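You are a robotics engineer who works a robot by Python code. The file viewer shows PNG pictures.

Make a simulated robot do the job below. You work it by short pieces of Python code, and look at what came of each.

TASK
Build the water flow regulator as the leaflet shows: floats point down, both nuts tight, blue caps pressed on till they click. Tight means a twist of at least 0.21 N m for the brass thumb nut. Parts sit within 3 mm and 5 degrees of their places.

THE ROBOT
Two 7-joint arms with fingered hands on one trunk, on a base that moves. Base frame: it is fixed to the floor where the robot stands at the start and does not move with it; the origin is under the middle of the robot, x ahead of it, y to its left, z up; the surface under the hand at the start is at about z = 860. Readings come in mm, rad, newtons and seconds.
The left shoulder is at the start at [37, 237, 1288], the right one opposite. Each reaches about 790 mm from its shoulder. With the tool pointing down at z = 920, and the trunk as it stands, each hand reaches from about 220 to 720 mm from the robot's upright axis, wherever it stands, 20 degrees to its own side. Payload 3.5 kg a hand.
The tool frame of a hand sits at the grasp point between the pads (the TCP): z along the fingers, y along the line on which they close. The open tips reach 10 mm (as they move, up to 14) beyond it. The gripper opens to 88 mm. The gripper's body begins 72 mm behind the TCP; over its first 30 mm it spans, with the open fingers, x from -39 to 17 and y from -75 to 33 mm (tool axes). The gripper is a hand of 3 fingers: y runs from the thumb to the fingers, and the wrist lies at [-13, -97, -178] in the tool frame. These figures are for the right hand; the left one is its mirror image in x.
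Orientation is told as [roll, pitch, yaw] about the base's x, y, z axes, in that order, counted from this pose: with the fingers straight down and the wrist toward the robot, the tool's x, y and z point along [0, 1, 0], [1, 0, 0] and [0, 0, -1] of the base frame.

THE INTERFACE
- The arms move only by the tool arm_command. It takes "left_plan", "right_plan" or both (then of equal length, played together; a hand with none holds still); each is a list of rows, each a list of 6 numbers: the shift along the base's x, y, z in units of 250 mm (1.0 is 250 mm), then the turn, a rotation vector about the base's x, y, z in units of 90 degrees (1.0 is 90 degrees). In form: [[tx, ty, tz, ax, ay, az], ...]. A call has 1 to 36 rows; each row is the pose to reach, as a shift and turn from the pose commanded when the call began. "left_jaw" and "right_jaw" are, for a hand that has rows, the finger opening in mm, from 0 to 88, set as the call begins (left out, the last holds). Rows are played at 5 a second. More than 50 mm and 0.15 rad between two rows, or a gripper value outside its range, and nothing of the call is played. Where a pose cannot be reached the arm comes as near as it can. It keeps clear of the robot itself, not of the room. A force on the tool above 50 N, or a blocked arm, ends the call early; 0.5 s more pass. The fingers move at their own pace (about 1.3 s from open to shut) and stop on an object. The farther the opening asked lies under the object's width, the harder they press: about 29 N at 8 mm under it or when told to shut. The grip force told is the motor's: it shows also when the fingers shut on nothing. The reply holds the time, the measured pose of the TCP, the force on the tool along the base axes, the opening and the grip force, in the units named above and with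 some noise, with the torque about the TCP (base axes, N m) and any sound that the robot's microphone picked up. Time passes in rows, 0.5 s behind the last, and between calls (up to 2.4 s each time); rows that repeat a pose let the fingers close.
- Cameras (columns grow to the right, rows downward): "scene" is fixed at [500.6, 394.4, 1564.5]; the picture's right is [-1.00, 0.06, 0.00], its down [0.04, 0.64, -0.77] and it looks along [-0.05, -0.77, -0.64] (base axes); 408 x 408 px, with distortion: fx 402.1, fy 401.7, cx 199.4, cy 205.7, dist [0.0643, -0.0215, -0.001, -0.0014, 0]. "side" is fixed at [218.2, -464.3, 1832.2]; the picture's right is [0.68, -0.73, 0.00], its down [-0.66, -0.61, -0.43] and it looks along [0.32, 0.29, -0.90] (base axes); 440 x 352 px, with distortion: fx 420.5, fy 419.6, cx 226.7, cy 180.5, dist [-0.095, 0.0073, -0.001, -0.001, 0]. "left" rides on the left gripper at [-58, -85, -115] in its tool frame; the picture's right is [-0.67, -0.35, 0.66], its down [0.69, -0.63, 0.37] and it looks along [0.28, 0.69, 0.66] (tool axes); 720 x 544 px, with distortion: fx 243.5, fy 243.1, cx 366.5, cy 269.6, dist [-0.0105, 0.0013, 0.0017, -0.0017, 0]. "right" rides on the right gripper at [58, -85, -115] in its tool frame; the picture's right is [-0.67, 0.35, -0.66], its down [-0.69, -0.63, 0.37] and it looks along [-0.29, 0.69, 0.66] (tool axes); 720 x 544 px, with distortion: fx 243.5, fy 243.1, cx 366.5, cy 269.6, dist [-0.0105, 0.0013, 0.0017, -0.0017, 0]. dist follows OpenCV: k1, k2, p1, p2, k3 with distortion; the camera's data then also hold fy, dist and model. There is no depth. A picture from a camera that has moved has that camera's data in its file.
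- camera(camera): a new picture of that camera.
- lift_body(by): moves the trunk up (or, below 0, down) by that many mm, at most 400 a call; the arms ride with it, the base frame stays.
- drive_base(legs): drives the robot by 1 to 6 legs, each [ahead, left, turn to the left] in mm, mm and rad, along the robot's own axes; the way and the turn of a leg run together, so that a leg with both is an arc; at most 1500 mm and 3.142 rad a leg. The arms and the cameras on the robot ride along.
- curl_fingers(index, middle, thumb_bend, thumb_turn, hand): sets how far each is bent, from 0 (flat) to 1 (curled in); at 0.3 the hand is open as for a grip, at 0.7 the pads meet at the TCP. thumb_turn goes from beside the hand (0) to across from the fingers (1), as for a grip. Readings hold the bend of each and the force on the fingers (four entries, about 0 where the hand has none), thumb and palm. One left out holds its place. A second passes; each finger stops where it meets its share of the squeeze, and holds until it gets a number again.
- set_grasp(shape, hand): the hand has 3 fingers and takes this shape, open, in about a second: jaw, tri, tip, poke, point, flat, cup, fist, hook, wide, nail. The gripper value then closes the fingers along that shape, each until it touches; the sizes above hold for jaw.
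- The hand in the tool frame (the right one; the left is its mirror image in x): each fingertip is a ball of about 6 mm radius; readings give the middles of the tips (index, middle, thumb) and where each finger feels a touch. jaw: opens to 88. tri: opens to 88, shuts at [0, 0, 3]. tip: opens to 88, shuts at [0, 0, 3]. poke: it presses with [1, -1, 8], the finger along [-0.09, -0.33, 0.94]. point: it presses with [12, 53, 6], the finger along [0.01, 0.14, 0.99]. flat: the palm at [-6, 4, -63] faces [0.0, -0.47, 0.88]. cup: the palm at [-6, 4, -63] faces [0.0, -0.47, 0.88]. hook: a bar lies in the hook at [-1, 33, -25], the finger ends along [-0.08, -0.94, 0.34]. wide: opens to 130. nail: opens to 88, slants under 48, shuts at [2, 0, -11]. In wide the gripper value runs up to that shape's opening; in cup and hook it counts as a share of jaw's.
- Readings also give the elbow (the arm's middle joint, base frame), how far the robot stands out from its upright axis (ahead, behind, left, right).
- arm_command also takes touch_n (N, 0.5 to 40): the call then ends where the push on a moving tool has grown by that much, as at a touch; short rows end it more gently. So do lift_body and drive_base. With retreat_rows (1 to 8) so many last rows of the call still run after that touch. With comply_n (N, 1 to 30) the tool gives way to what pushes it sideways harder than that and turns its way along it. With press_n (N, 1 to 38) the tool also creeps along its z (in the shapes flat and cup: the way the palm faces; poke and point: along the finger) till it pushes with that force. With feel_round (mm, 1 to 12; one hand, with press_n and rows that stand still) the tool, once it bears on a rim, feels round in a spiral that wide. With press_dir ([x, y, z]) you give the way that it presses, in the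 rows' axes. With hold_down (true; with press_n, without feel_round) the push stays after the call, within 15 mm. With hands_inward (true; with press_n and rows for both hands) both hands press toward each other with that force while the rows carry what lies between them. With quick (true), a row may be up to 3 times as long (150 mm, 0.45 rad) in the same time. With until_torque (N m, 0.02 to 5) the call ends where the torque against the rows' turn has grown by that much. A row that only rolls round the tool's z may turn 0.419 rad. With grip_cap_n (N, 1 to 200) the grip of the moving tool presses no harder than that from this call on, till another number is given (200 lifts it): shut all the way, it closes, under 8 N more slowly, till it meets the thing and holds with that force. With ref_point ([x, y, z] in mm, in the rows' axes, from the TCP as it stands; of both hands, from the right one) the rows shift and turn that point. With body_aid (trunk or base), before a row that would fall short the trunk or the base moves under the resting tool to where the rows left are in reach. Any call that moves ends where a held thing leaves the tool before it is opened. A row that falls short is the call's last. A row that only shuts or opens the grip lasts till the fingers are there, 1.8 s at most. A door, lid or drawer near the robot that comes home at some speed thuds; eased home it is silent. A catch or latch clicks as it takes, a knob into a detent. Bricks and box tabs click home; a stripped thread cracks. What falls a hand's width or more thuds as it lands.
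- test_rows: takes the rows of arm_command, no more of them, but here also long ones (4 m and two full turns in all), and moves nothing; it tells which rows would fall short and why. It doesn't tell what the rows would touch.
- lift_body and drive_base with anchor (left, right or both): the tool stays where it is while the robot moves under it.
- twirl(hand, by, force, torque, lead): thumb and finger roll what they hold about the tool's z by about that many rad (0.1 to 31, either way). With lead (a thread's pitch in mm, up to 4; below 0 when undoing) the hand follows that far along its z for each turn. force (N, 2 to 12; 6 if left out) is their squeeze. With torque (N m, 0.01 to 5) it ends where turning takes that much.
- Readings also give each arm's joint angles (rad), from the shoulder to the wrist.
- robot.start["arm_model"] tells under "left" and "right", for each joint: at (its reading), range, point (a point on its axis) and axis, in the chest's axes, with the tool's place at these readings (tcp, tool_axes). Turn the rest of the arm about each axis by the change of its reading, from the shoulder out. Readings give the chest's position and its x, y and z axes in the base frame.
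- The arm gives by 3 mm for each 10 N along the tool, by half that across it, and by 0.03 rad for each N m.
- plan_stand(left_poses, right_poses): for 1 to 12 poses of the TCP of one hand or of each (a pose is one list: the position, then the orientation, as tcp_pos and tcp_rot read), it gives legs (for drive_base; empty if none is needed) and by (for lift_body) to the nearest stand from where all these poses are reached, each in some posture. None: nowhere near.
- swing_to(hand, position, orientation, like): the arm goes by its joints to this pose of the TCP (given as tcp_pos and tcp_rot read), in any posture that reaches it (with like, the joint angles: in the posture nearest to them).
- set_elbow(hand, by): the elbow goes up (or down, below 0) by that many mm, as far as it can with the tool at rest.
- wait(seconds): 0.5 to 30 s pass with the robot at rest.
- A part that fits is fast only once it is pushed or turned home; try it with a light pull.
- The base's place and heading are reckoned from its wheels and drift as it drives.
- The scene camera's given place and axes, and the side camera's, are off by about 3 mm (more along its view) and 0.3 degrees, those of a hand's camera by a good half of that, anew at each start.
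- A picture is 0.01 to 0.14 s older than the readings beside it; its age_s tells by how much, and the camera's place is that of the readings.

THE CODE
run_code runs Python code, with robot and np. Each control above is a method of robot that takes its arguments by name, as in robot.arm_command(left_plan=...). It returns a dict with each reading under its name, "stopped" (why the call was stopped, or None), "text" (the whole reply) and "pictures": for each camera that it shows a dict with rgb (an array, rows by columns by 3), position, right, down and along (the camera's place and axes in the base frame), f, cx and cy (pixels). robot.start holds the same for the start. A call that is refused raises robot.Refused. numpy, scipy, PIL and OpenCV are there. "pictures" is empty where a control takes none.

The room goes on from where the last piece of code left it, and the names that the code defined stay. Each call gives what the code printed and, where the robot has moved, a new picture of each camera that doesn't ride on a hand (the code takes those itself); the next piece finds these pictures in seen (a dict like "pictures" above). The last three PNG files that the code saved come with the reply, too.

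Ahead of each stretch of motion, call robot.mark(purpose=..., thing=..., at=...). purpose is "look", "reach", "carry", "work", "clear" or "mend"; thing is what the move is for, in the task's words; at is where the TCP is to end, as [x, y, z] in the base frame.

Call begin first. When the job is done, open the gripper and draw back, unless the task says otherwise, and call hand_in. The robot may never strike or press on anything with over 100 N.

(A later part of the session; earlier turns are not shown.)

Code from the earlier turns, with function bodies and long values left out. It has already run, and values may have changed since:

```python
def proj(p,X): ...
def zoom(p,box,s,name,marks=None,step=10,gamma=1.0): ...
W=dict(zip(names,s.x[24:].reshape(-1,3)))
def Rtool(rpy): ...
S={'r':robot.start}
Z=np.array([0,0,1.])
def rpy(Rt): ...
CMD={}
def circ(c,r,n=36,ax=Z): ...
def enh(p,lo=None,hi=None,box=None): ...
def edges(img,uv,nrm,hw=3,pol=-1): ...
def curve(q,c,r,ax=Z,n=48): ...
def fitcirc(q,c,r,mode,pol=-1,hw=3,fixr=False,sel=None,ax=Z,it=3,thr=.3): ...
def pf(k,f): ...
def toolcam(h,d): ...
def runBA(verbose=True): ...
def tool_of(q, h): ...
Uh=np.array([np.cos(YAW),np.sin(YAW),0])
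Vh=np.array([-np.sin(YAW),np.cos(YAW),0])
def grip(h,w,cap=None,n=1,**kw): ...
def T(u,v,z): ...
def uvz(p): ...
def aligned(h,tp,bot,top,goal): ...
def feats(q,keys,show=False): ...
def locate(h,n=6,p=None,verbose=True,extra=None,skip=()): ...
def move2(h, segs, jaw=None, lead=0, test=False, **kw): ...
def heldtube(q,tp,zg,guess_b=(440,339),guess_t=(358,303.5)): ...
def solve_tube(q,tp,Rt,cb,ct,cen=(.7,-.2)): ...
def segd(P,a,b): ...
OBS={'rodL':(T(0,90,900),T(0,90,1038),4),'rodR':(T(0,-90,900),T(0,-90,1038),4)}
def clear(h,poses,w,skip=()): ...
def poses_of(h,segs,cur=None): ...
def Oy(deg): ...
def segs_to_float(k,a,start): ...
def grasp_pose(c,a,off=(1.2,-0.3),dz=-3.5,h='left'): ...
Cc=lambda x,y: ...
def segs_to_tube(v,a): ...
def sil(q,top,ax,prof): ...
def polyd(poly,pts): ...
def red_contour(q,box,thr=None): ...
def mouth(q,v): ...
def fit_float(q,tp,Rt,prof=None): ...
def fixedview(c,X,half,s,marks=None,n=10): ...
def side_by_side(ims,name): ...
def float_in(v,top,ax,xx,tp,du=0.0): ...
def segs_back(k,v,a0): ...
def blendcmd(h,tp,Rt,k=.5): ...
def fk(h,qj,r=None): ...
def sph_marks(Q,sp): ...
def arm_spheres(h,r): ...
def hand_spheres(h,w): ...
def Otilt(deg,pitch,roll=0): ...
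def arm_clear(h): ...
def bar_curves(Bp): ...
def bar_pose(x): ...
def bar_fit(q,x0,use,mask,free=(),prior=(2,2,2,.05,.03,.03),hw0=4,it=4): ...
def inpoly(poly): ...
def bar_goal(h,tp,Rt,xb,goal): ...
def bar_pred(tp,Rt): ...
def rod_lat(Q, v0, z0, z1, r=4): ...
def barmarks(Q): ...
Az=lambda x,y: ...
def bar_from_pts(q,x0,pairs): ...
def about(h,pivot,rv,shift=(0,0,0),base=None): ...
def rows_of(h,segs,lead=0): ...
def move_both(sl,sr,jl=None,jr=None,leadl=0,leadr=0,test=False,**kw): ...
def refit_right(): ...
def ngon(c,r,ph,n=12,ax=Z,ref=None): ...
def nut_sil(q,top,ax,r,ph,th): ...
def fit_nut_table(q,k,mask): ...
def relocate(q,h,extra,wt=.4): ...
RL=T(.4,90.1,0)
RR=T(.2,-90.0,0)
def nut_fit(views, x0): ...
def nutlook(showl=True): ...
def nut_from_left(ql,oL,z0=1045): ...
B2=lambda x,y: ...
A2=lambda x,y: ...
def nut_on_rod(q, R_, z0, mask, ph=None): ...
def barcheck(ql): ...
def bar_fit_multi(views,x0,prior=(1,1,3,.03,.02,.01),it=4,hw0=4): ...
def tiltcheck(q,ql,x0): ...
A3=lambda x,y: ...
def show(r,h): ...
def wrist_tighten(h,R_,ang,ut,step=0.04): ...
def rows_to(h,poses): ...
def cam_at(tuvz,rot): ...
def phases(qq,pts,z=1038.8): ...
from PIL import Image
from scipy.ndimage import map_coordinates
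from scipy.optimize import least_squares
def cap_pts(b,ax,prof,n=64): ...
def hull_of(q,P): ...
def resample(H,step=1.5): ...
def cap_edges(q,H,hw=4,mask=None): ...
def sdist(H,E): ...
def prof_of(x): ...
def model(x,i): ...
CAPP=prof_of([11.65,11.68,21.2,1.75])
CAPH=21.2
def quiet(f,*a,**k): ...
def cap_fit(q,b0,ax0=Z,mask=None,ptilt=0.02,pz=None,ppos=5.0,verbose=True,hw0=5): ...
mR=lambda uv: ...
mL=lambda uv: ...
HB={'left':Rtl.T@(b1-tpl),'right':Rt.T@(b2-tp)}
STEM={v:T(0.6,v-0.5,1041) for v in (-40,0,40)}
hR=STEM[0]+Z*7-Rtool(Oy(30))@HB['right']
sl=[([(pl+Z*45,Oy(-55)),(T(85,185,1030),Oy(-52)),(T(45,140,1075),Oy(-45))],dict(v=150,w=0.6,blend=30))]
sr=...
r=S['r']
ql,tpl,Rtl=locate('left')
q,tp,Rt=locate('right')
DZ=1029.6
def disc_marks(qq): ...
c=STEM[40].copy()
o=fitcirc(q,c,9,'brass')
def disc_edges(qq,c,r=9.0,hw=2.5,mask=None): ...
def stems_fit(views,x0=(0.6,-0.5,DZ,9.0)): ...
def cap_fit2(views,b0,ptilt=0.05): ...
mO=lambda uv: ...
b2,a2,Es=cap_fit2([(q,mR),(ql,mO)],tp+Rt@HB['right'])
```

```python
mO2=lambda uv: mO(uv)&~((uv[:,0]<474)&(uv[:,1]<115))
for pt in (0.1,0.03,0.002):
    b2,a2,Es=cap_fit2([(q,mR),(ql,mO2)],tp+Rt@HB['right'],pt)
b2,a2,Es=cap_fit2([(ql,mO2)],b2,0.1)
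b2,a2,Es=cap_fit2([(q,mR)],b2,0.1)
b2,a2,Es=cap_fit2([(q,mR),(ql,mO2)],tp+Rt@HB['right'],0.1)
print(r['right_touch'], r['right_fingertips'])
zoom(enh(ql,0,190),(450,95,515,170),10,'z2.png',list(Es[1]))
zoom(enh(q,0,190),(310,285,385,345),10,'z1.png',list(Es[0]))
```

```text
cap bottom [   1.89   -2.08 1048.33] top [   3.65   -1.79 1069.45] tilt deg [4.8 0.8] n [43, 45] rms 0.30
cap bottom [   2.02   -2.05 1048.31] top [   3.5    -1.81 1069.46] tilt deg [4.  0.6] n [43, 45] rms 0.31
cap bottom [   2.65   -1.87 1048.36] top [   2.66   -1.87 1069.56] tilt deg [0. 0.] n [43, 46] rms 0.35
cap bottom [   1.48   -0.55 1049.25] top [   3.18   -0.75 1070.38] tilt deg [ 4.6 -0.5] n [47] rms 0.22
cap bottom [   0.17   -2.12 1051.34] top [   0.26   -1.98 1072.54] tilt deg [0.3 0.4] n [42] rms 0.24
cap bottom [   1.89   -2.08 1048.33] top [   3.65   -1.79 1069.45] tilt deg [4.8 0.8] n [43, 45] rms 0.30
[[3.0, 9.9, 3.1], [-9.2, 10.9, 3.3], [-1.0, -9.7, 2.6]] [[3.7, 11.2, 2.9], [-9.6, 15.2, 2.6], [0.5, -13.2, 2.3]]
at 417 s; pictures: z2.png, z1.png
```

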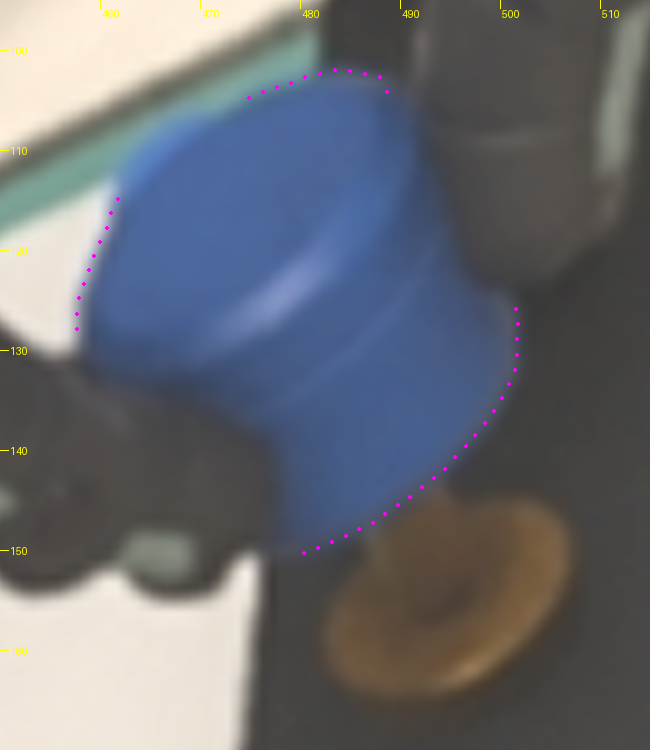

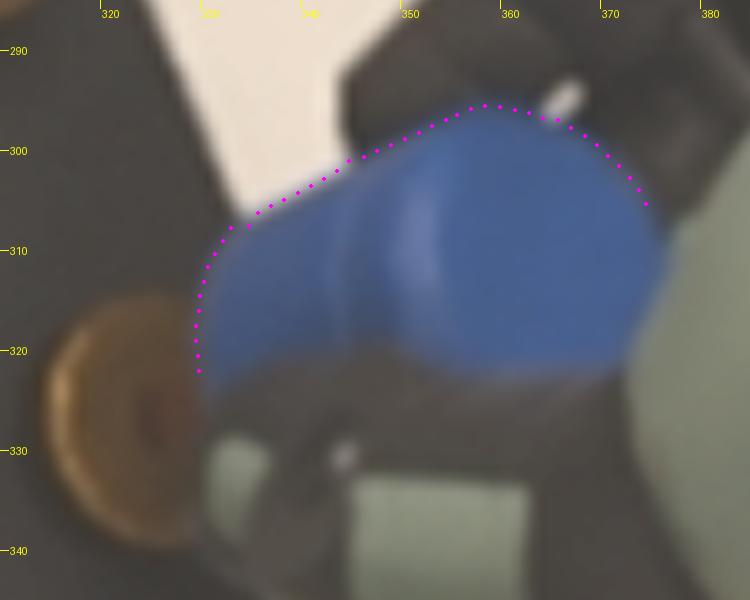

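```python
from scipy.spatial.transform import Rotation as Ro
STEM={v:T(1.1,v-0.8,1041) for v in (-40,0,40)}
def cap_down(h,tp,b,ax,v,zend,ktilt=0.7,touch=5,first=3.0,step=2.5):
    rv=np.cross(ax,Z)*ktilt
    goal=STEM[v].copy(); d=goal-b; d[2]=0
    drop=b[2]-zend
    zs=list(np.arange(first,drop,step))+[drop]
    rows=[[*((d-Z*z)/250),*(rv/(np.pi/2))] for z in zs]
    robot.mark(purpose='carry',thing='blue cap',at=(tp+d-Z*drop).tolist())
    r=robot.arm_command(**{h+'_plan':rows},ref_point=(b-tp).tolist(),touch_n=touch)
    S['r']=r; show(r,h); return r
r=cap_down('right',tp,b2,a2,0,1029.6)
HB['right']=Rt.T@(b2-tp)
ql,tpl,Rtl=locate('left'); q,tp,Rt=locate('right'); CMD['right']=(tp,Rt)
print('expected bottom',uvz(tp+Rt@HB['right']))
zoom(enh(ql,0,190),(450,105,525,190),10,'z2.png')
zoom(enh(q,0,190),(300,275,395,355),10,'z1.png')
```

```text
time: 419.5
right_tcp_pos: [449.5, -242.1, 1044.1]
right_tcp_rot: [-0.02, -0.055, 0.284]
right_ft_force: [-0.8, 0.9, 3.5]
right_ft_torque: [-0.01, -0.03, -0.02]
right_gripper_width: 16.6
right_gripper_force: 15.8
right_shape: jaw
right_bend: [0.65, 0.62, 0.63, 1.0]
right_finger forces: [6.6, 6.0, 0.1, 0.1, 12.7, 0.1]
right_fingertips: [[4.7, 11.8, 3.0], [-8.4, 15.0, 2.7], [-1.0, -13.5, 1.2]]
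right_touch: [[3.3, 9.2, 2.4], [-7.5, 10.8, 3.5], [-1.3, -9.8, 1.4]]
right joints allow a turn about the tool's z of: [0.873, -5.236]
stops so far: 1, the hardest at 67 N
 loc ['scr_nl', 'scr_fl', 'scr_nr'] d [ 0.1604  1.5695 -0.7752  0.0002 -0.0013 -0.0016] maxres 0.17
 tool uvz [  43.73  141.25 1075.11] [ 0.0001 -0.0033 -1.0254] | cmd [  45.  140. 1075.] [ 0.      0.     -1.0243] | read [  44.69  138.98 1074.4 ] elbow [-176.  443. 1176.]
 loc ['scr_nl', 'scr_nr'] d [ 0.6007  0.0964  0.6852 -0.0006 -0.0006  0.0011] maxres 0.10
 tool uvz [  -0.31    2.27 1043.26] [-0.0186 -0.0545  0.2859] | cmd [  -0.17    1.93 1059.77] [0.     0.     0.2847] | read [  -1.36    0.96 1044.1 ] elbow [ -98. -347. 1214.]
expected bottom [   1.7736   -0.822  1030.2682]
at 420 s; pictures: scene, side, z2.png, z1.png
```

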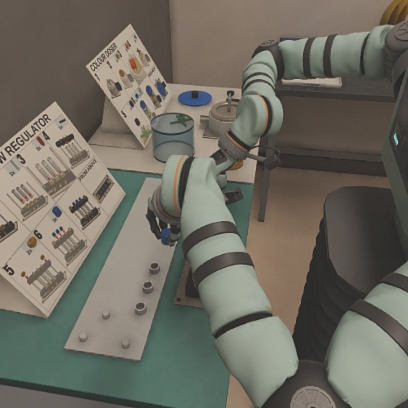

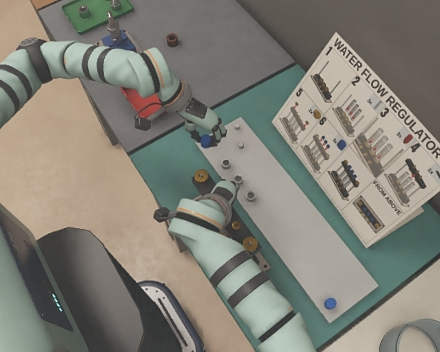

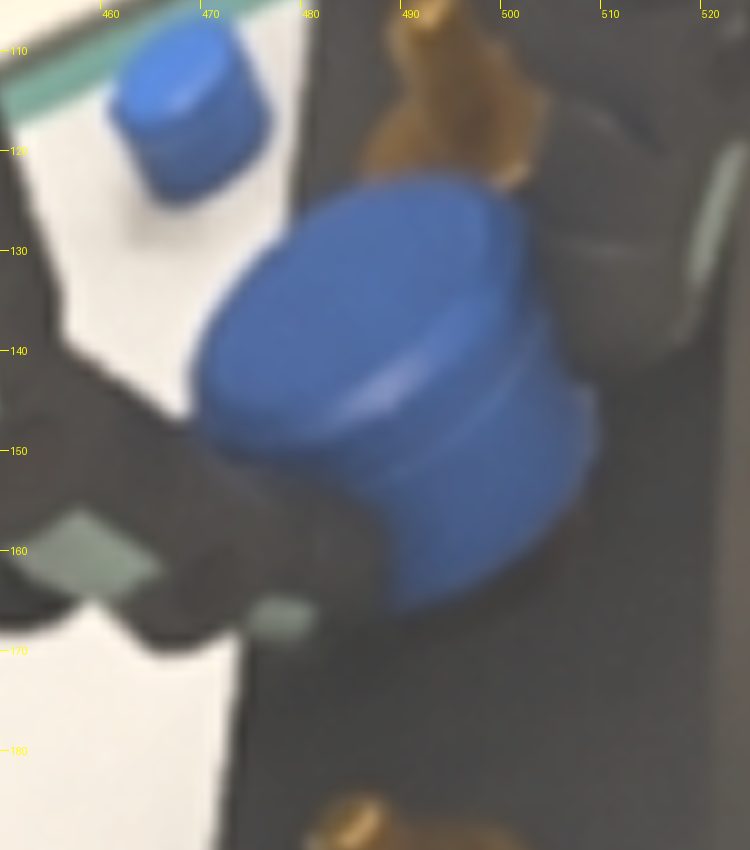

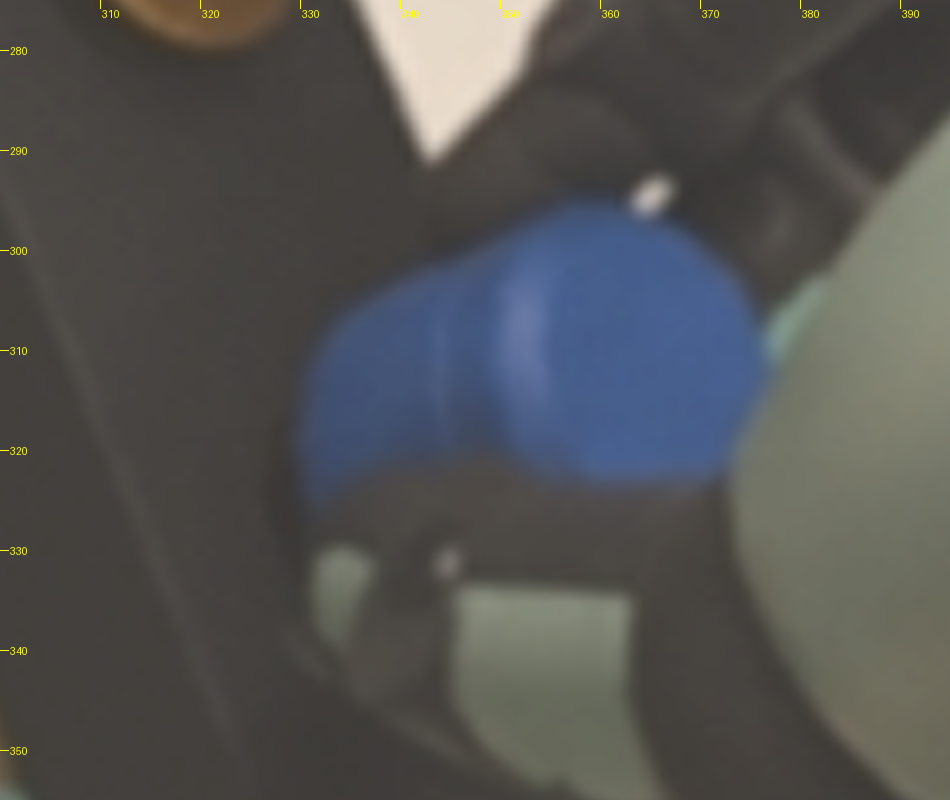

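```python
robot.mark(purpose='work',thing='blue cap',at=(tp-Z*2).tolist())
r=robot.arm_command(right_plan=[[0]*6]*6,press_n=15,press_dir=[0,0,-1])
S['r']=r; show(r,'right')
ql,tpl,Rtl=locate('left'); q,tp,Rt=locate('right'); CMD['right']=(tp,Rt)
print('expected bottom',uvz(tp+Rt@HB['right']))
mO=lambda uv:~(((uv[:,0]<491)&(uv[:,1]>145))|((uv[:,0]>501)&(uv[:,1]<146)))
b2,a2,Es=cap_fit2([(q,mR),(ql,mO)],tp+Rt@HB['right'],0.1)
zoom(enh(ql,0,190),(450,105,525,190),10,'z2.png')
zoom(enh(q,0,190),(300,275,395,355),10,'z1.png')
```

```text
time: 420.9
right_tcp_pos: [448.4, -240.7, 1039.7]
right_tcp_rot: [-0.021, -0.06, 0.284]
right_ft_force: [-0.4, 0.4, 14.9]
right_mean force: [-0.84, 0.92, 10.93]
right_ft_torque: [-0.02, 0.01, 0.03]
right_gripper_width: 18.2
right_gripper_force: 16.1
right_shape: jaw
right_bend: [0.66, 0.63, 0.62, 1.0]
right_finger forces: [8.4, 7.2, 0.1, 0.0, 15.7, 0.0]
right_fingertips: [[5.9, 11.9, 1.5], [-9.7, 15.6, 2.2], [-0.2, -13.3, 0.7]]
right_touch: [[2.8, 9.7, 1.9], [-9.0, 11.9, 1.9], [-1.2, -9.7, 2.1]]
right joints allow a turn about the tool's z of: [0.873, -5.236]
heard: snap
stops so far: 1, the hardest at 67 N
 loc ['scr_nl', 'scr_fl', 'scr_nr'] d [-0.5948  1.8743 -0.0263  0.0002  0.0001 -0.0022] maxres 0.15
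 tool uvz [  42.99  141.27 1075.57] [ 0.0007 -0.0037 -1.0252] | cmd [  45.  140. 1075.] [ 0.      0.     -1.0243] | read [  43.43  139.91 1074.5 ] elbow [-176.  444. 1177.]
 loc ['scr_nl', 'scr_nr'] d [ 0.1071 -0.8514  1.2724 -0.0021 -0.0002  0.0003] maxres 0.11
 tool uvz [  -1.45    2.29 1040.26] [-0.0203 -0.0615  0.2872] | cmd [  -0.31    2.27 1043.26] [-0.0186 -0.0545  0.2859] | read [  -2.76    2.06 1039.7 ] elbow [-100. -346. 1207.]
expected bottom [   0.7325   -0.7715 1027.2823]
cap bottom [   0.94   -0.74 1029.98] top [   1.06   -0.94 1051.18] tilt deg [ 0.3 -0.6] n [37, 49] rms 0.49
at 421 s; pictures: scene, side, z2.png, z1.png
```

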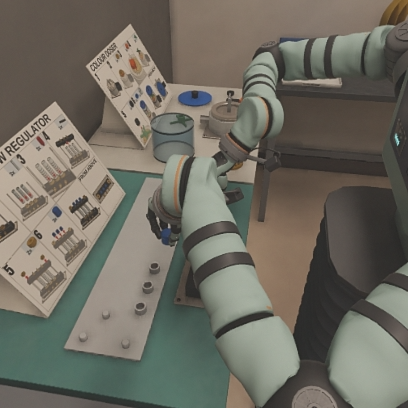

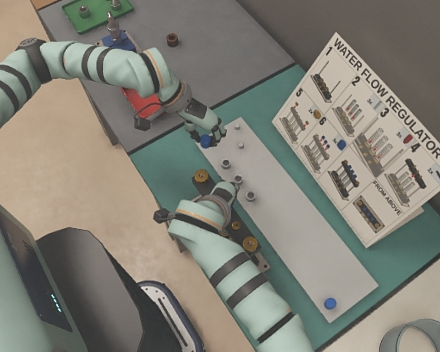

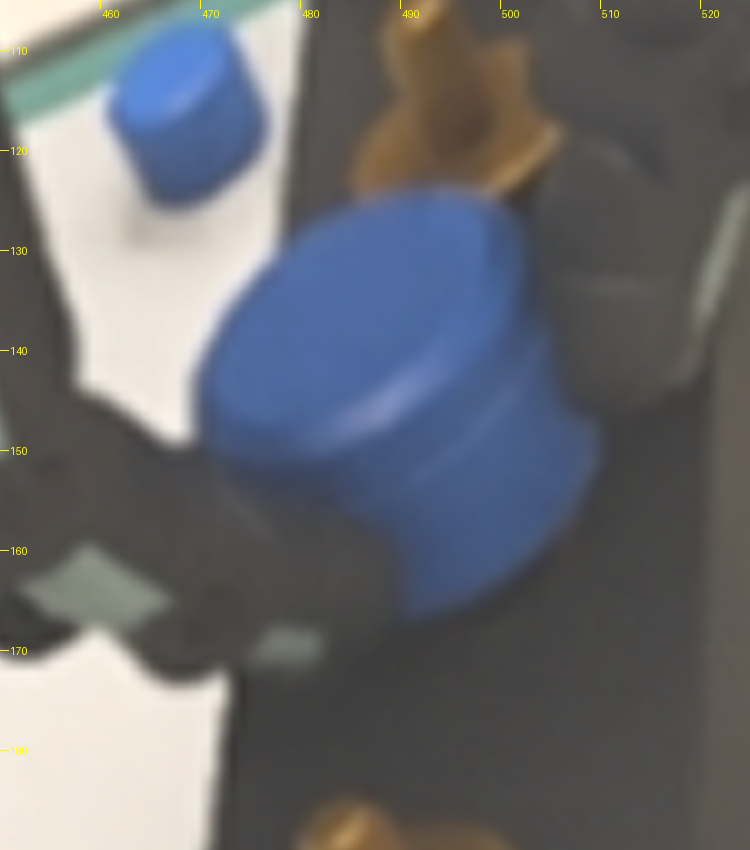

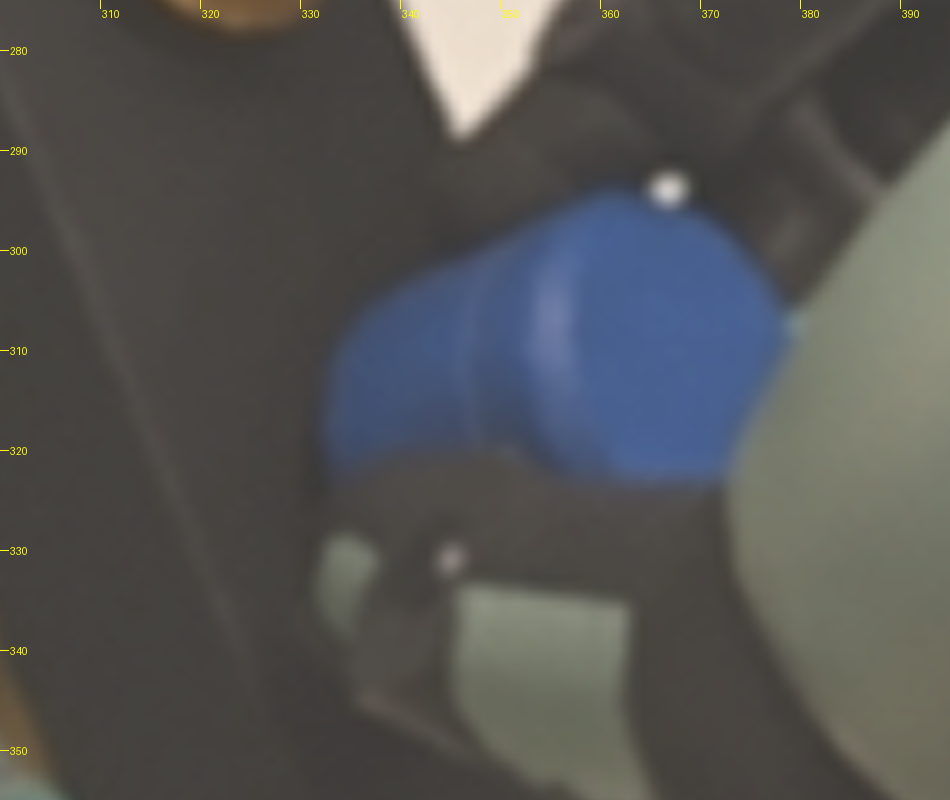

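```python
r=robot.arm_command(right_plan=[[0]*6]*5,press_n=4,press_dir=[0,0,1])
S['r']=r; show(r,'right')
ql,tpl,Rtl=locate('left'); q,tp,Rt=locate('right'); CMD['right']=(tp,Rt)
b2,a2,Es=cap_fit2([(q,mR),(ql,mO)],b2,0.1)
```

```text
time: 422.3
right_tcp_pos: [448.2, -241.3, 1047.1]
right_tcp_rot: [-0.018, -0.054, 0.284]
right_ft_force: [0.0, -0.8, -0.1]
right_mean force: [-0.77, 0.8, 0.63]
right_ft_torque: [0.02, 0.0, 0.0]
right_gripper_width: 17.3
right_gripper_force: 16.2
right_shape: jaw
right_bend: [0.65, 0.62, 0.62, 1.0]
right_finger forces: [7.2, 6.1, 0.0, 0.0, 12.9, 0.0]
right_fingertips: [[5.0, 12.0, 3.3], [-9.7, 15.2, 3.3], [-0.2, -12.5, 2.9]]
right_touch: [[3.0, 9.6, 1.9], [-8.9, 11.0, 3.4], [-1.2, -9.9, 0.8]]
right joints allow a turn about the tool's z of: [0.873, -2.967]
heard: pop
stops so far: 1, the hardest at 67 N
 loc ['scr_nl', 'scr_fl', 'scr_nr', 'cap3'] d [-0.1764 -0.0195 -0.0794  0.0007 -0.0006 -0.0003] maxres 1.04
 tool uvz [  44.24  140.94 1074.4 ] [ 0.0003 -0.0024 -1.0256] | cmd [  45.  140. 1075.] [ 0.      0.     -1.0243] | read [  44.64  139.58 1072.4 ] elbow [-174.  446. 1175.]
 loc ['scr_nl', 'scr_nr'] d [ 0.3677 -0.7226  1.7252 -0.002  -0.0006  0.0004] maxres 0.10
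 tool uvz [  -0.54    2.69 1047.77] [-0.0198 -0.0538  0.2857] | cmd [  -1.45    2.29 1040.26] [-0.0203 -0.0615  0.2872] | read [  -2.82    1.43 1047.1 ] elbow [ -98. -346. 1215.]
cap bottom [   1.39   -0.22 1035.16] top [   1.85   -0.57 1056.35] tilt deg [ 1.2 -1. ] n [43, 49] rms 0.52
at 422 s; pictures: scene, side
```

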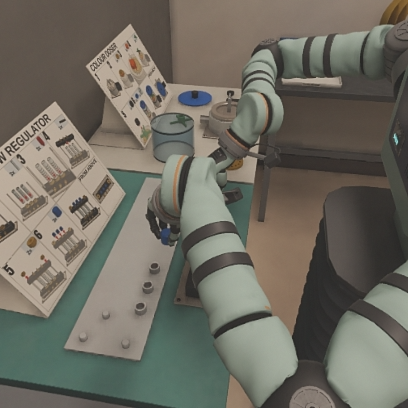

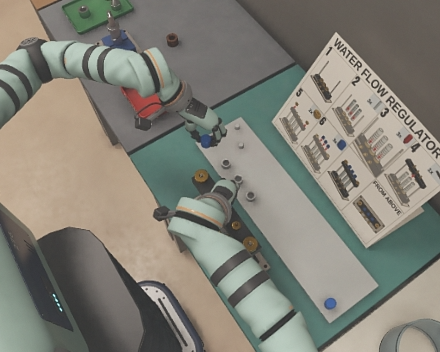

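```python
robot.mark(purpose='mend',thing='blue cap',at=(tp-Z*6).tolist())
d=STEM[0]-b2; d[2]=0; d*=0.6
zs=[4,8,8,4,1,-2,-4.5]
r=robot.arm_command(right_plan=[[*((d+Z*z)/250),0,0,0] for z in zs],touch_n=5)
S['r']=r; show(r,'right')
ql,tpl,Rtl=locate('left',verbose=False); q,tp,Rt=locate('right',verbose=False); CMD['right']=(tp,Rt)
b2,a2,Es=cap_fit2([(q,mR),(ql,mO)],b2-Z*4.5,0.1)
```

```text
time: 424.0
right_tcp_pos: [450.6, -241.6, 1042.8]
right_tcp_rot: [-0.018, -0.054, 0.284]
right_ft_force: [-0.5, 1.6, 0.0]
right_ft_torque: [0.04, -0.02, 0.03]
right_gripper_width: 17.3
right_gripper_force: 15.9
right_shape: jaw
right_bend: [0.65, 0.63, 0.62, 1.0]
right_finger forces: [7.6, 5.8, 0.0, 0.0, 12.5, 0.1]
right_fingertips: [[5.0, 12.0, 3.3], [-9.7, 15.2, 3.3], [-0.2, -12.5, 2.9]]
right_touch: [[3.4, 9.1, 1.4], [-8.6, 11.9, 2.3], [-0.7, -10.1, 1.3]]
right joints allow a turn about the tool's z of: [0.873, -5.236]
stops so far: 1, the hardest at 67 N
cap bottom [   1.41   -0.99 1030.86] top [   1.44   -1.43 1052.05] tilt deg [ 0.1 -1.2] n [43, 50] rms 0.46
at 424 s; pictures: scene, side
```

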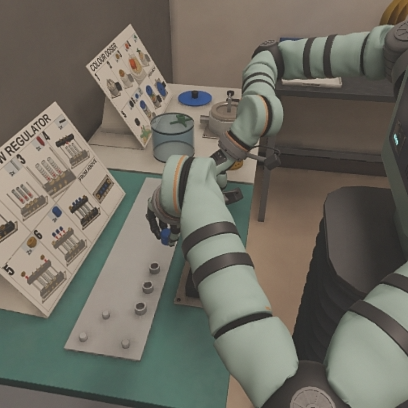

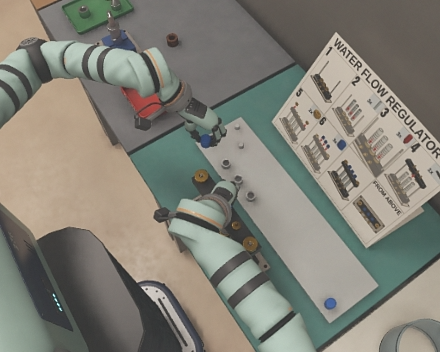

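```python
robot.mark(purpose='work',thing='blue cap',at=(tp-Z*3).tolist())
r=robot.arm_command(right_plan=[[0]*6]*8,press_n=18,press_dir=[0,0,-1])
S['r']=r; show(r,'right')
ql,tpl,Rtl=locate('left',verbose=False); q,tp,Rt=locate('right',verbose=False); CMD['right']=(tp,Rt)
print(uvz(tp))
b2,a2,Es=cap_fit2([(q,mR),(ql,mO)],b2-Z*1,0.1)
zoom(enh(ql,0,190),(450,105,525,190),10,'z2.png')
```

```text
time: 425.8
right_tcp_pos: [449.5, -240.7, 1039.7]
right_tcp_rot: [-0.021, -0.059, 0.285]
right_ft_force: [-0.7, 0.5, 17.3]
right_mean force: [0.2, 1.26, 14.51]
right_ft_torque: [-0.03, 0.01, -0.02]
right_gripper_width: 18.6
right_gripper_force: 15.4
right_shape: jaw
right_bend: [0.66, 0.64, 0.61, 1.0]
right_finger forces: [8.3, 8.1, 0.1, 0.1, 16.3, 0.1]
right_fingertips: [[5.0, 11.7, 1.6], [-9.7, 14.5, 2.9], [0.8, -13.0, 1.6]]
right_touch: [[4.1, 8.2, 2.4], [-9.0, 11.3, 1.9], [-0.1, -9.7, 2.1]]
right joints allow a turn about the tool's z of: [0.873, -5.236]
heard: snap
stops so far: 1, the hardest at 67 N
[  -0.8301    2.8124 1039.3088]
cap bottom [   1.32   -0.44 1029.92] top [   0.44   -0.64 1051.1 ] tilt deg [-2.4 -0.5] n [37, 49] rms 0.49
at 426 s; pictures: scene, side, z2.png
```

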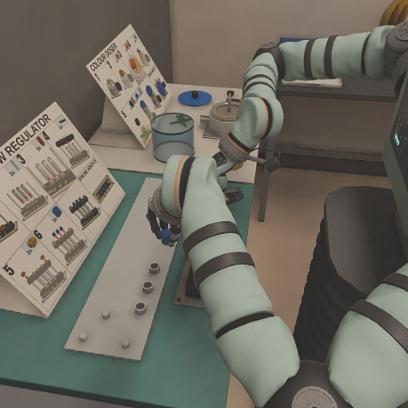

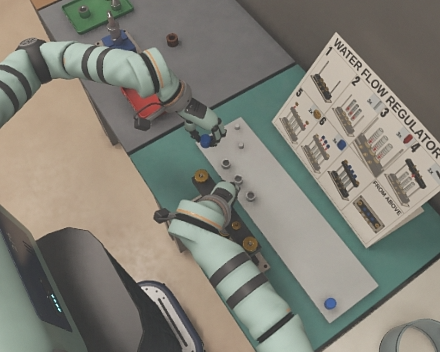

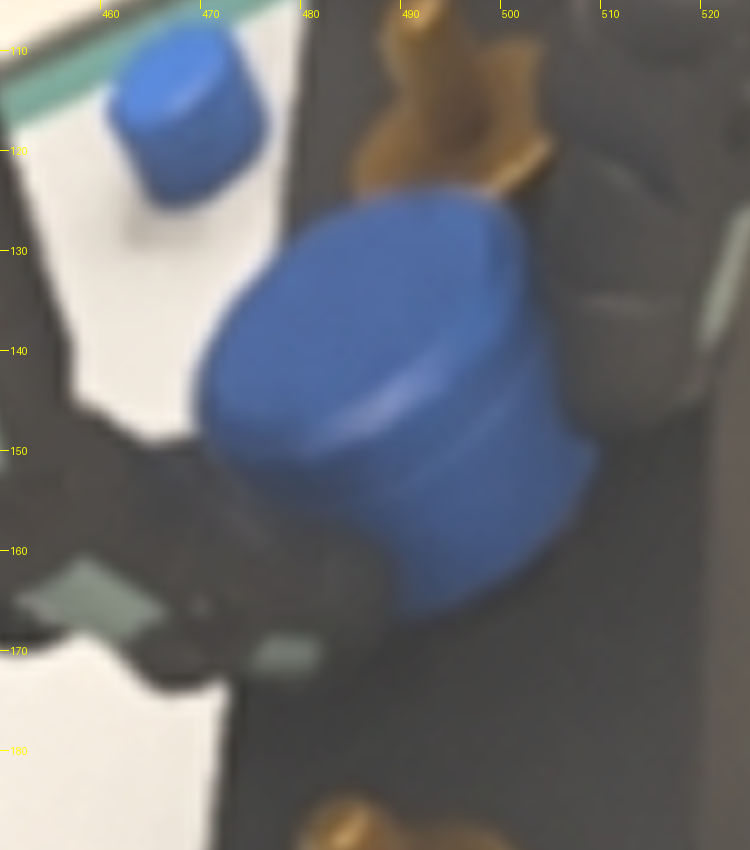

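```python
def ease(h,dz,n=2):
    rows=[[0,0,dz*(i+1)/n/250,0,0,0] for i in range(n)]+[[0,0,dz/250,0,0,0]]*2
    r=robot.arm_command(**{h+'_plan':rows}); S['r']=r
    print(h,'up',dz,'z',r[h+'_tcp_pos'][2],'F',r[h+'_ft_force'],'mean',r.get(h+'_mean force'),[l for l in r['text'].split('\n') if 'heard' in l or 'stopped' in l])
    return r
r=ease('right',2.5)
```

```text
right up 2.5 z 1040.1 F [-0.1, 2.9, 13.9] mean [-0.41, 2.79, 13.86] []
at 427 s; pictures: scene, side
```

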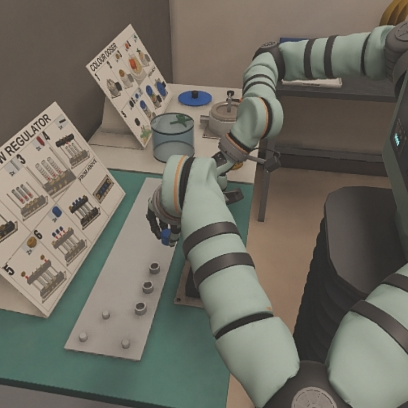

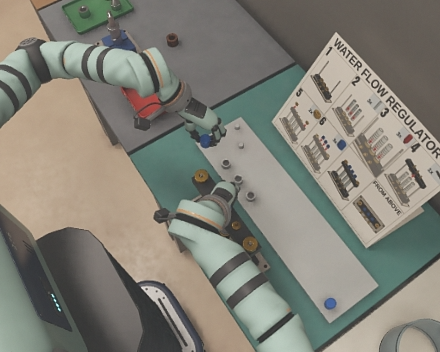

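```python
r=ease('right',4.8,3)
Fz=r['right_mean force'][2]
if Fz>-1.5 and 'heard' not in r['text']:
    r=ease('right',min(3.0,(Fz+2.2)/2.6),2)
ql,tpl,Rtl=locate('left',verbose=False); q,tp,Rt=locate('right',verbose=False); CMD['right']=(tp,Rt)
print(uvz(tp))
b2,a2,Es=cap_fit2([(q,mR),(ql,mO)],b2,0.1)
```

```text
right up 4.8 z 1040.6 F [0.1, 1.2, 2.3] mean [-0.04, 2.36, 3.36] []
right up 2.1384615384615384 z 1041.7 F [1.5, 1.0, -0.5] mean [1.14, 2.16, -0.73] []
[  -1.3793    2.7148 1041.517 ]
cap bottom [   0.72   -0.49 1029.9 ] top [   0.92   -0.7  1051.09] tilt deg [ 0.5 -0.6] n [40, 49] rms 0.41
at 429 s; pictures: scene, side
```

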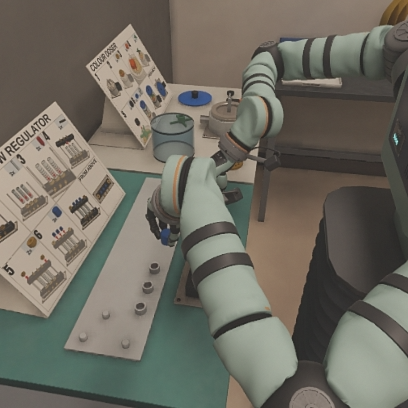

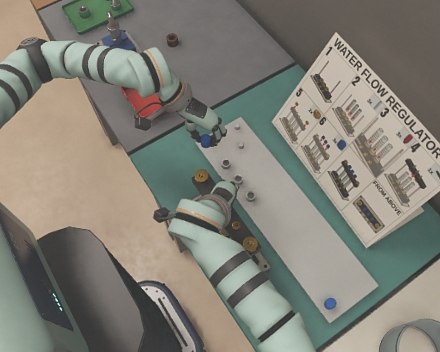

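```python
r=ease('right',1.0,1)
ql,tpl,Rtl=locate('left',verbose=False); q,tp,Rt=locate('right',verbose=False); CMD['right']=(tp,Rt)
print(uvz(tp))
b2,a2,Es=cap_fit2([(q,mR),(ql,mO)],b2,0.1)
```

```text
right up 1.0 z 1041.8 F [1.5, 2.8, -1.4] mean [1.73, 3.93, -2.03] []
[  -1.4594    2.4396 1041.5385]
cap bottom [   0.72   -0.47 1029.94] top [   0.89   -0.71 1051.14] tilt deg [ 0.4 -0.6] n [41, 49] rms 0.40
at 430 s; pictures: scene, side
```

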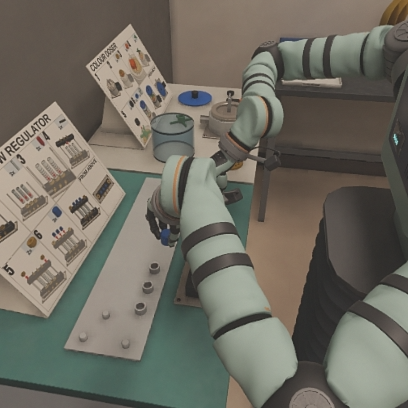

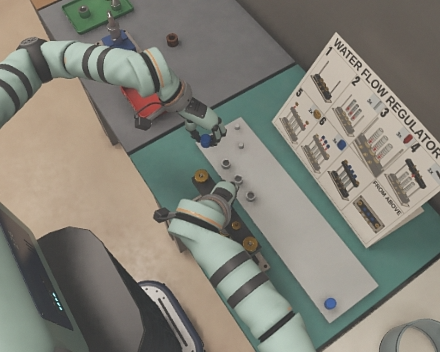

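```python
bl0=tpl+Rtl@HB['left']
print(proj(q,bl0), proj(q,bl0+Z*21))
c=proj(q,bl0+Z*10)[0]; box=(int(c[0]-35),int(c[1]-35),int(c[0]+35),int(c[1]+35))
zoom(enh(q,0,190),box,10,'z1.png',list(resample(hull_of(q,cap_pts(bl0,Z,CAPP)))[0]))
zoom(enh(ql,0,190),(345,275,420,345),10,'z2.png',list(resample(hull_of(ql,cap_pts(bl0,Z,CAPP)))[0]))
print(S['r']['left_touch'])
```

```text
[[336.6268 122.9993]] [[354.3884 101.3697]]
[[-5.2, 11.4, 2.9], [7.2, 9.2, 2.2], [-0.7, -9.9, 2.1]]
at 430 s; pictures: z1.png, z2.png
```

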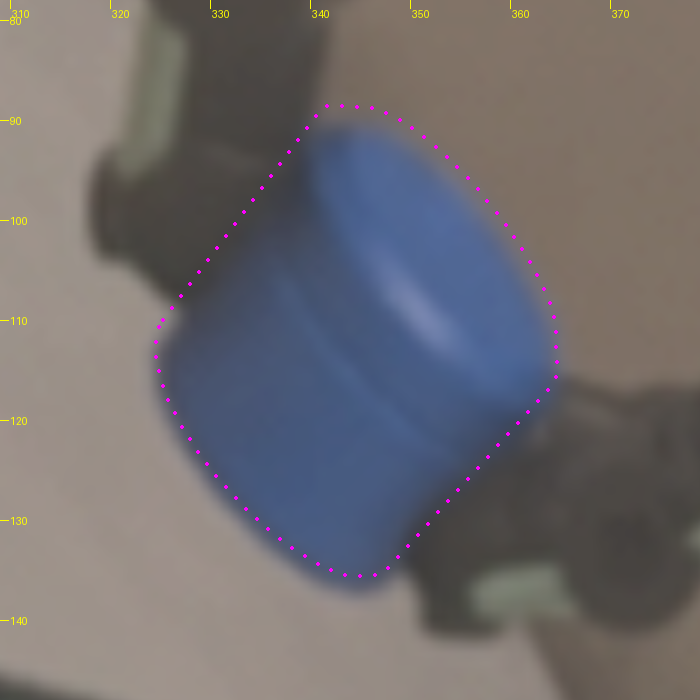

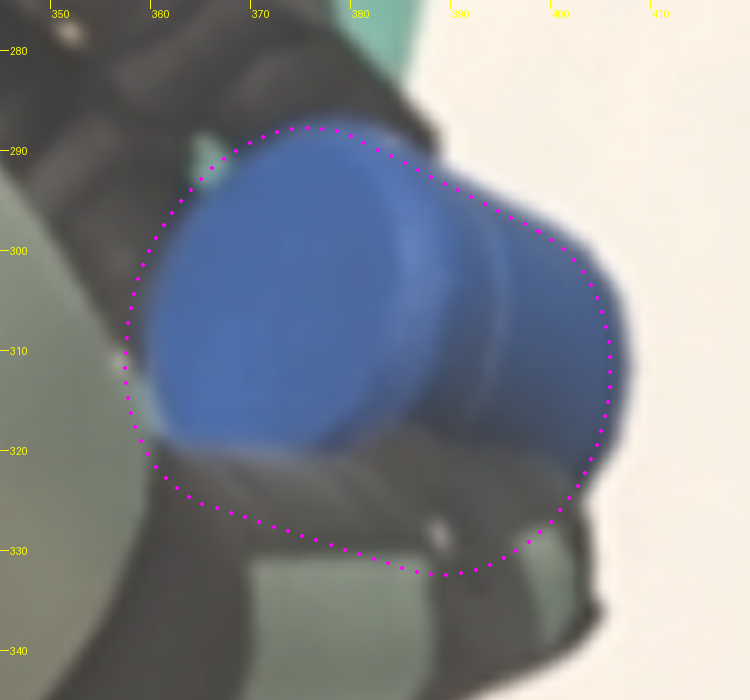

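```python
mO3=lambda uv:~(((uv[:,0]<341)&(uv[:,1]<110))|((uv[:,0]>349)&(uv[:,1]>115)))
b1,a1,Es=cap_fit2([(ql,mL),(q,mO3)],bl0,0.1)
HB['left']=Rtl.T@(b1-tpl); HA={'left':Rtl.T@a1}; print(HB['left'],HA['left'])
b1s,a1s,_=cap_fit2([(ql,mL)],b1,0.1); print(Rtl.T@(b1s-tpl))
# left pose: cap upright, bottom 7 mm over the stem tip
def upright_R(yaw,a_tool,k=0.8):
    R0=Rtool(Oy(yaw)); ax=R0@a_tool
    return Ro.from_rotvec(np.cross(ax,Z)*k).as_matrix()@R0
STEM={v:T(0.9,v-0.6,1041) for v in (-40,0,40)}
RLp=upright_R(-30,HA['left']); hL=STEM[40]+Z*7-RLp@HB['left']
blendcmd('left',tpl,Rtl,0.5)
F=np.array(S['r']['right_mean force']); CMD['right']=(tp-F*np.array([.15,.15,.3]),Rt)
pr=CMD['right'][0]
g3=grasp_pose(W['cap3'],45,off=(2.5,-0.2),dz=-6.3,h='right')
sr=[([(pr+Z*32,rpy(Rt)),(T(45,-90,1078),Oy(36)),(T(95,-235,1020),Oy(43)),(g3+Z*70,Oy(45)),(g3+Z*28,Oy(45))],dict(v=200,w=0.6,blend=22))]
sl=[([(hL+Z*18+Uh*6+Vh*12,rpy(RLp)),(hL,rpy(RLp))],dict(v=110,w=0.6,blend=15))]
print(clear('left',poses_of('left',sl),24)); print(clear('right',poses_of('right',sr),38))
move_both(sl,sr,None,38,leadl=6,leadr=2,test=True)
print(uvz(hL),uvz(g3))
```

```text
cap bottom [  43.74  139.66 1062.26] top [  43.91  139.39 1083.46] tilt deg [ 0.5 -0.7] n [58, 51] rms 0.49
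[-1.7792  1.3364 12.4405] [-0.0027  0.0184 -0.9998]
cap bottom [  44.03  139.68 1062.4 ] top [  42.71  139.57 1083.56] tilt deg [-3.6 -0.3] n [58] rms 0.61
[-1.5613  1.5261 12.2958]
{'rodL': (25.3, 22, 8), 'rodR': (109.4, 39, 15), 'tube-40': (74.4, 39, 13), 'tube0': (51.0, 39, 13), 'tube40': (45.8, 39, 8), 'bar': (20.5, 39, 8), 'stem-40': (61.4, 39, 13), 'stem0': (26.1, 39, 13), 'stem40': (15.3, 39, 8), 'nutL': (18.3, 22, 8)}
{'rodL': (62.4, 0, 15), 'rodR': (28.1, 10, 8), 'tube-40': (39.4, 0, 8), 'tube0': (32.8, 0, 8), 'tube40': (36.4, 0, 13), 'bar': (8.5, 0, 13), 'stem-40': (23.6, 6, 8), 'stem0': (13.7, 0, 8), 'stem40': (17.2, 0, 13), 'nutL': (52.1, 0, 13)}
15 every row is in reach
left fingertips at the last pose, as now bent (base frame): [[468.0, -221.0, 1057.0], [476.0, -208.0, 1057.0], [450.0, -197.0, 1057.0]]
right fingertips at the last pose, as now bent (base frame): [[494.0, -515.0, 906.0], [504.0, -526.0, 906.0], [475.0, -532.0, 908.0]]
[   0.4869   41.7238 1060.4156] [ 101.9061 -264.225   881.0166]
at 430 s; pictures: scene, side
```

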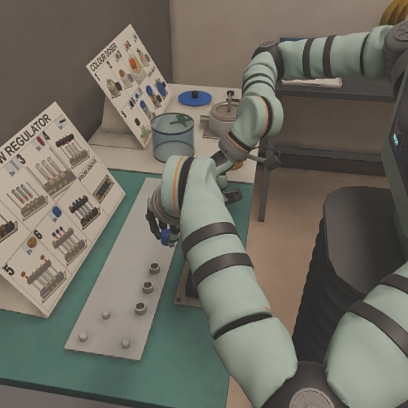

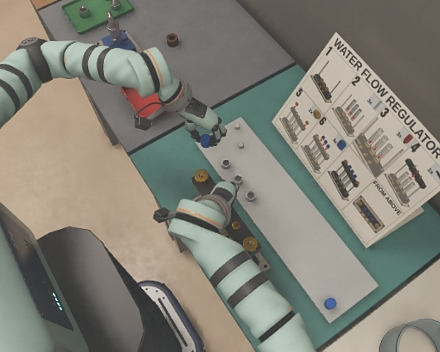

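```python
print(OBS['nutL'],OBS['stem0'])
P=poses_of('right',sr)
for p,R_ in P[:12]: print(uvz(p).round(1),end=' ')
```

```text
(array([ 471.8928, -155.9113, 1030.    ]), array([ 471.8928, -155.9113, 1034.    ]), 15) (array([ 450.5969, -243.3555, 1024.    ]), array([ 450.5969, -243.3555, 1038.    ]), 4)
[  -1.6    1.8 1044.8] [  -1.6    1.8 1052.8] [  -1.3    1.2 1063.5] [   1.6   -4.5 1071.7] [   6.2  -13.6 1074.7] [  11.1  -23.1 1075.2] [  15.9  -32.7 1075.6] [  20.7  -42.2 1076. ] [  25.6  -51.7 1076.4] [  30.4  -61.2 1076.8] [  35.2  -70.8 1077.2] [  39.9  -80.4 1077.1]
at 430 s; pictures: none, as the robot has not moved
```

```python
OBS['cap0']=(T(0.9,-0.6,1035),T(0.9,-0.6,1040),12)
sr=[([(pr+Z*40,rpy(Rt)),(T(45,-90,1080),Oy(36)),(T(95,-235,1020),Oy(43)),(g3+Z*70,Oy(45)),(g3+Z*28,Oy(45))],dict(v=200,w=0.6,blend=18))]
robot.mark(purpose='carry',thing='blue cap',at=hL.tolist())
quiet(move_both,sl,sr,None,38,leadl=6,leadr=2)
r=S['r']; print(r['stopped'], r['left_ft_force'], r['right_ft_force'],r['left_gripper_width'],r['right_gripper_width'],r['left_gripper_force'],[l for l in r['text'].split('\n') if 'heard' in l])
ql,tpl,Rtl=locate('left'); q,tp,Rt=locate('right')
xs=stems_fit([(ql,(-40,40))])
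b1=tpl+Rtl@HB['left']; print('expected',uvz(b1))
b1s,a1s,_=cap_fit2([(ql,mL)],b1,0.02)
mid=cap_fit(ql,T(0.9,-0.6,1029.9),ptilt=0.002,pz=0.2)
zoom(enh(ql,0,190),(340,200,480,380),6,'z2.png',disc_marks(ql))
Image.fromarray(q['rgb']).resize((1080,816),Image.LANCZOS).save('r.png')
```

```text
None [1.3, 0.3, 0.7] [-0.3, -0.2, 0.7] 16.3 38.2 15.8 []
 loc ['scr_nl', 'scr_nr'] d [-0.3327  0.4177 -0.0767  0.0004  0.0002 -0.0006] maxres 0.05
 tool uvz [  -0.18   41.4  1061.12] [-0.0036 -0.0119 -0.7622] | cmd [   0.49   41.72 1060.42] [-0.0021 -0.0147 -0.7625] | read [   2.03   39.87 1060.4 ] elbow [-130.  374. 1164.]
 loc ['scr_fr'] d [ 0.644   0.3567  0.6531  0.0005 -0.0007 -0.0001] maxres 0.05
 tool uvz [ 100.98 -266.46  909.42] [-0.002  -0.0005  0.5445] | cmd [ 101.91 -264.23  909.02] [0.     0.     0.5465] | read [ 101.28 -265.83  909.  ] elbow [-205. -464. 1176.]
stems u 1.00 v -0.69 z 1029.40 r 9.08 [42, 28] rms 0.27
expected [   0.193    39.0782 1048.6997]
cap bottom [  -0.73   39.21 1049.58] top [  -0.78   39.18 1070.78] tilt deg [-0.1 -0.1] n [57] rms 0.56
cap bottom [   0.84   -0.67 1029.91] top [   0.84   -0.66 1051.11] tilt deg [0. 0.] n 70 rms 0.21
at 435 s; pictures: scene, side, z2.png, r.png
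```

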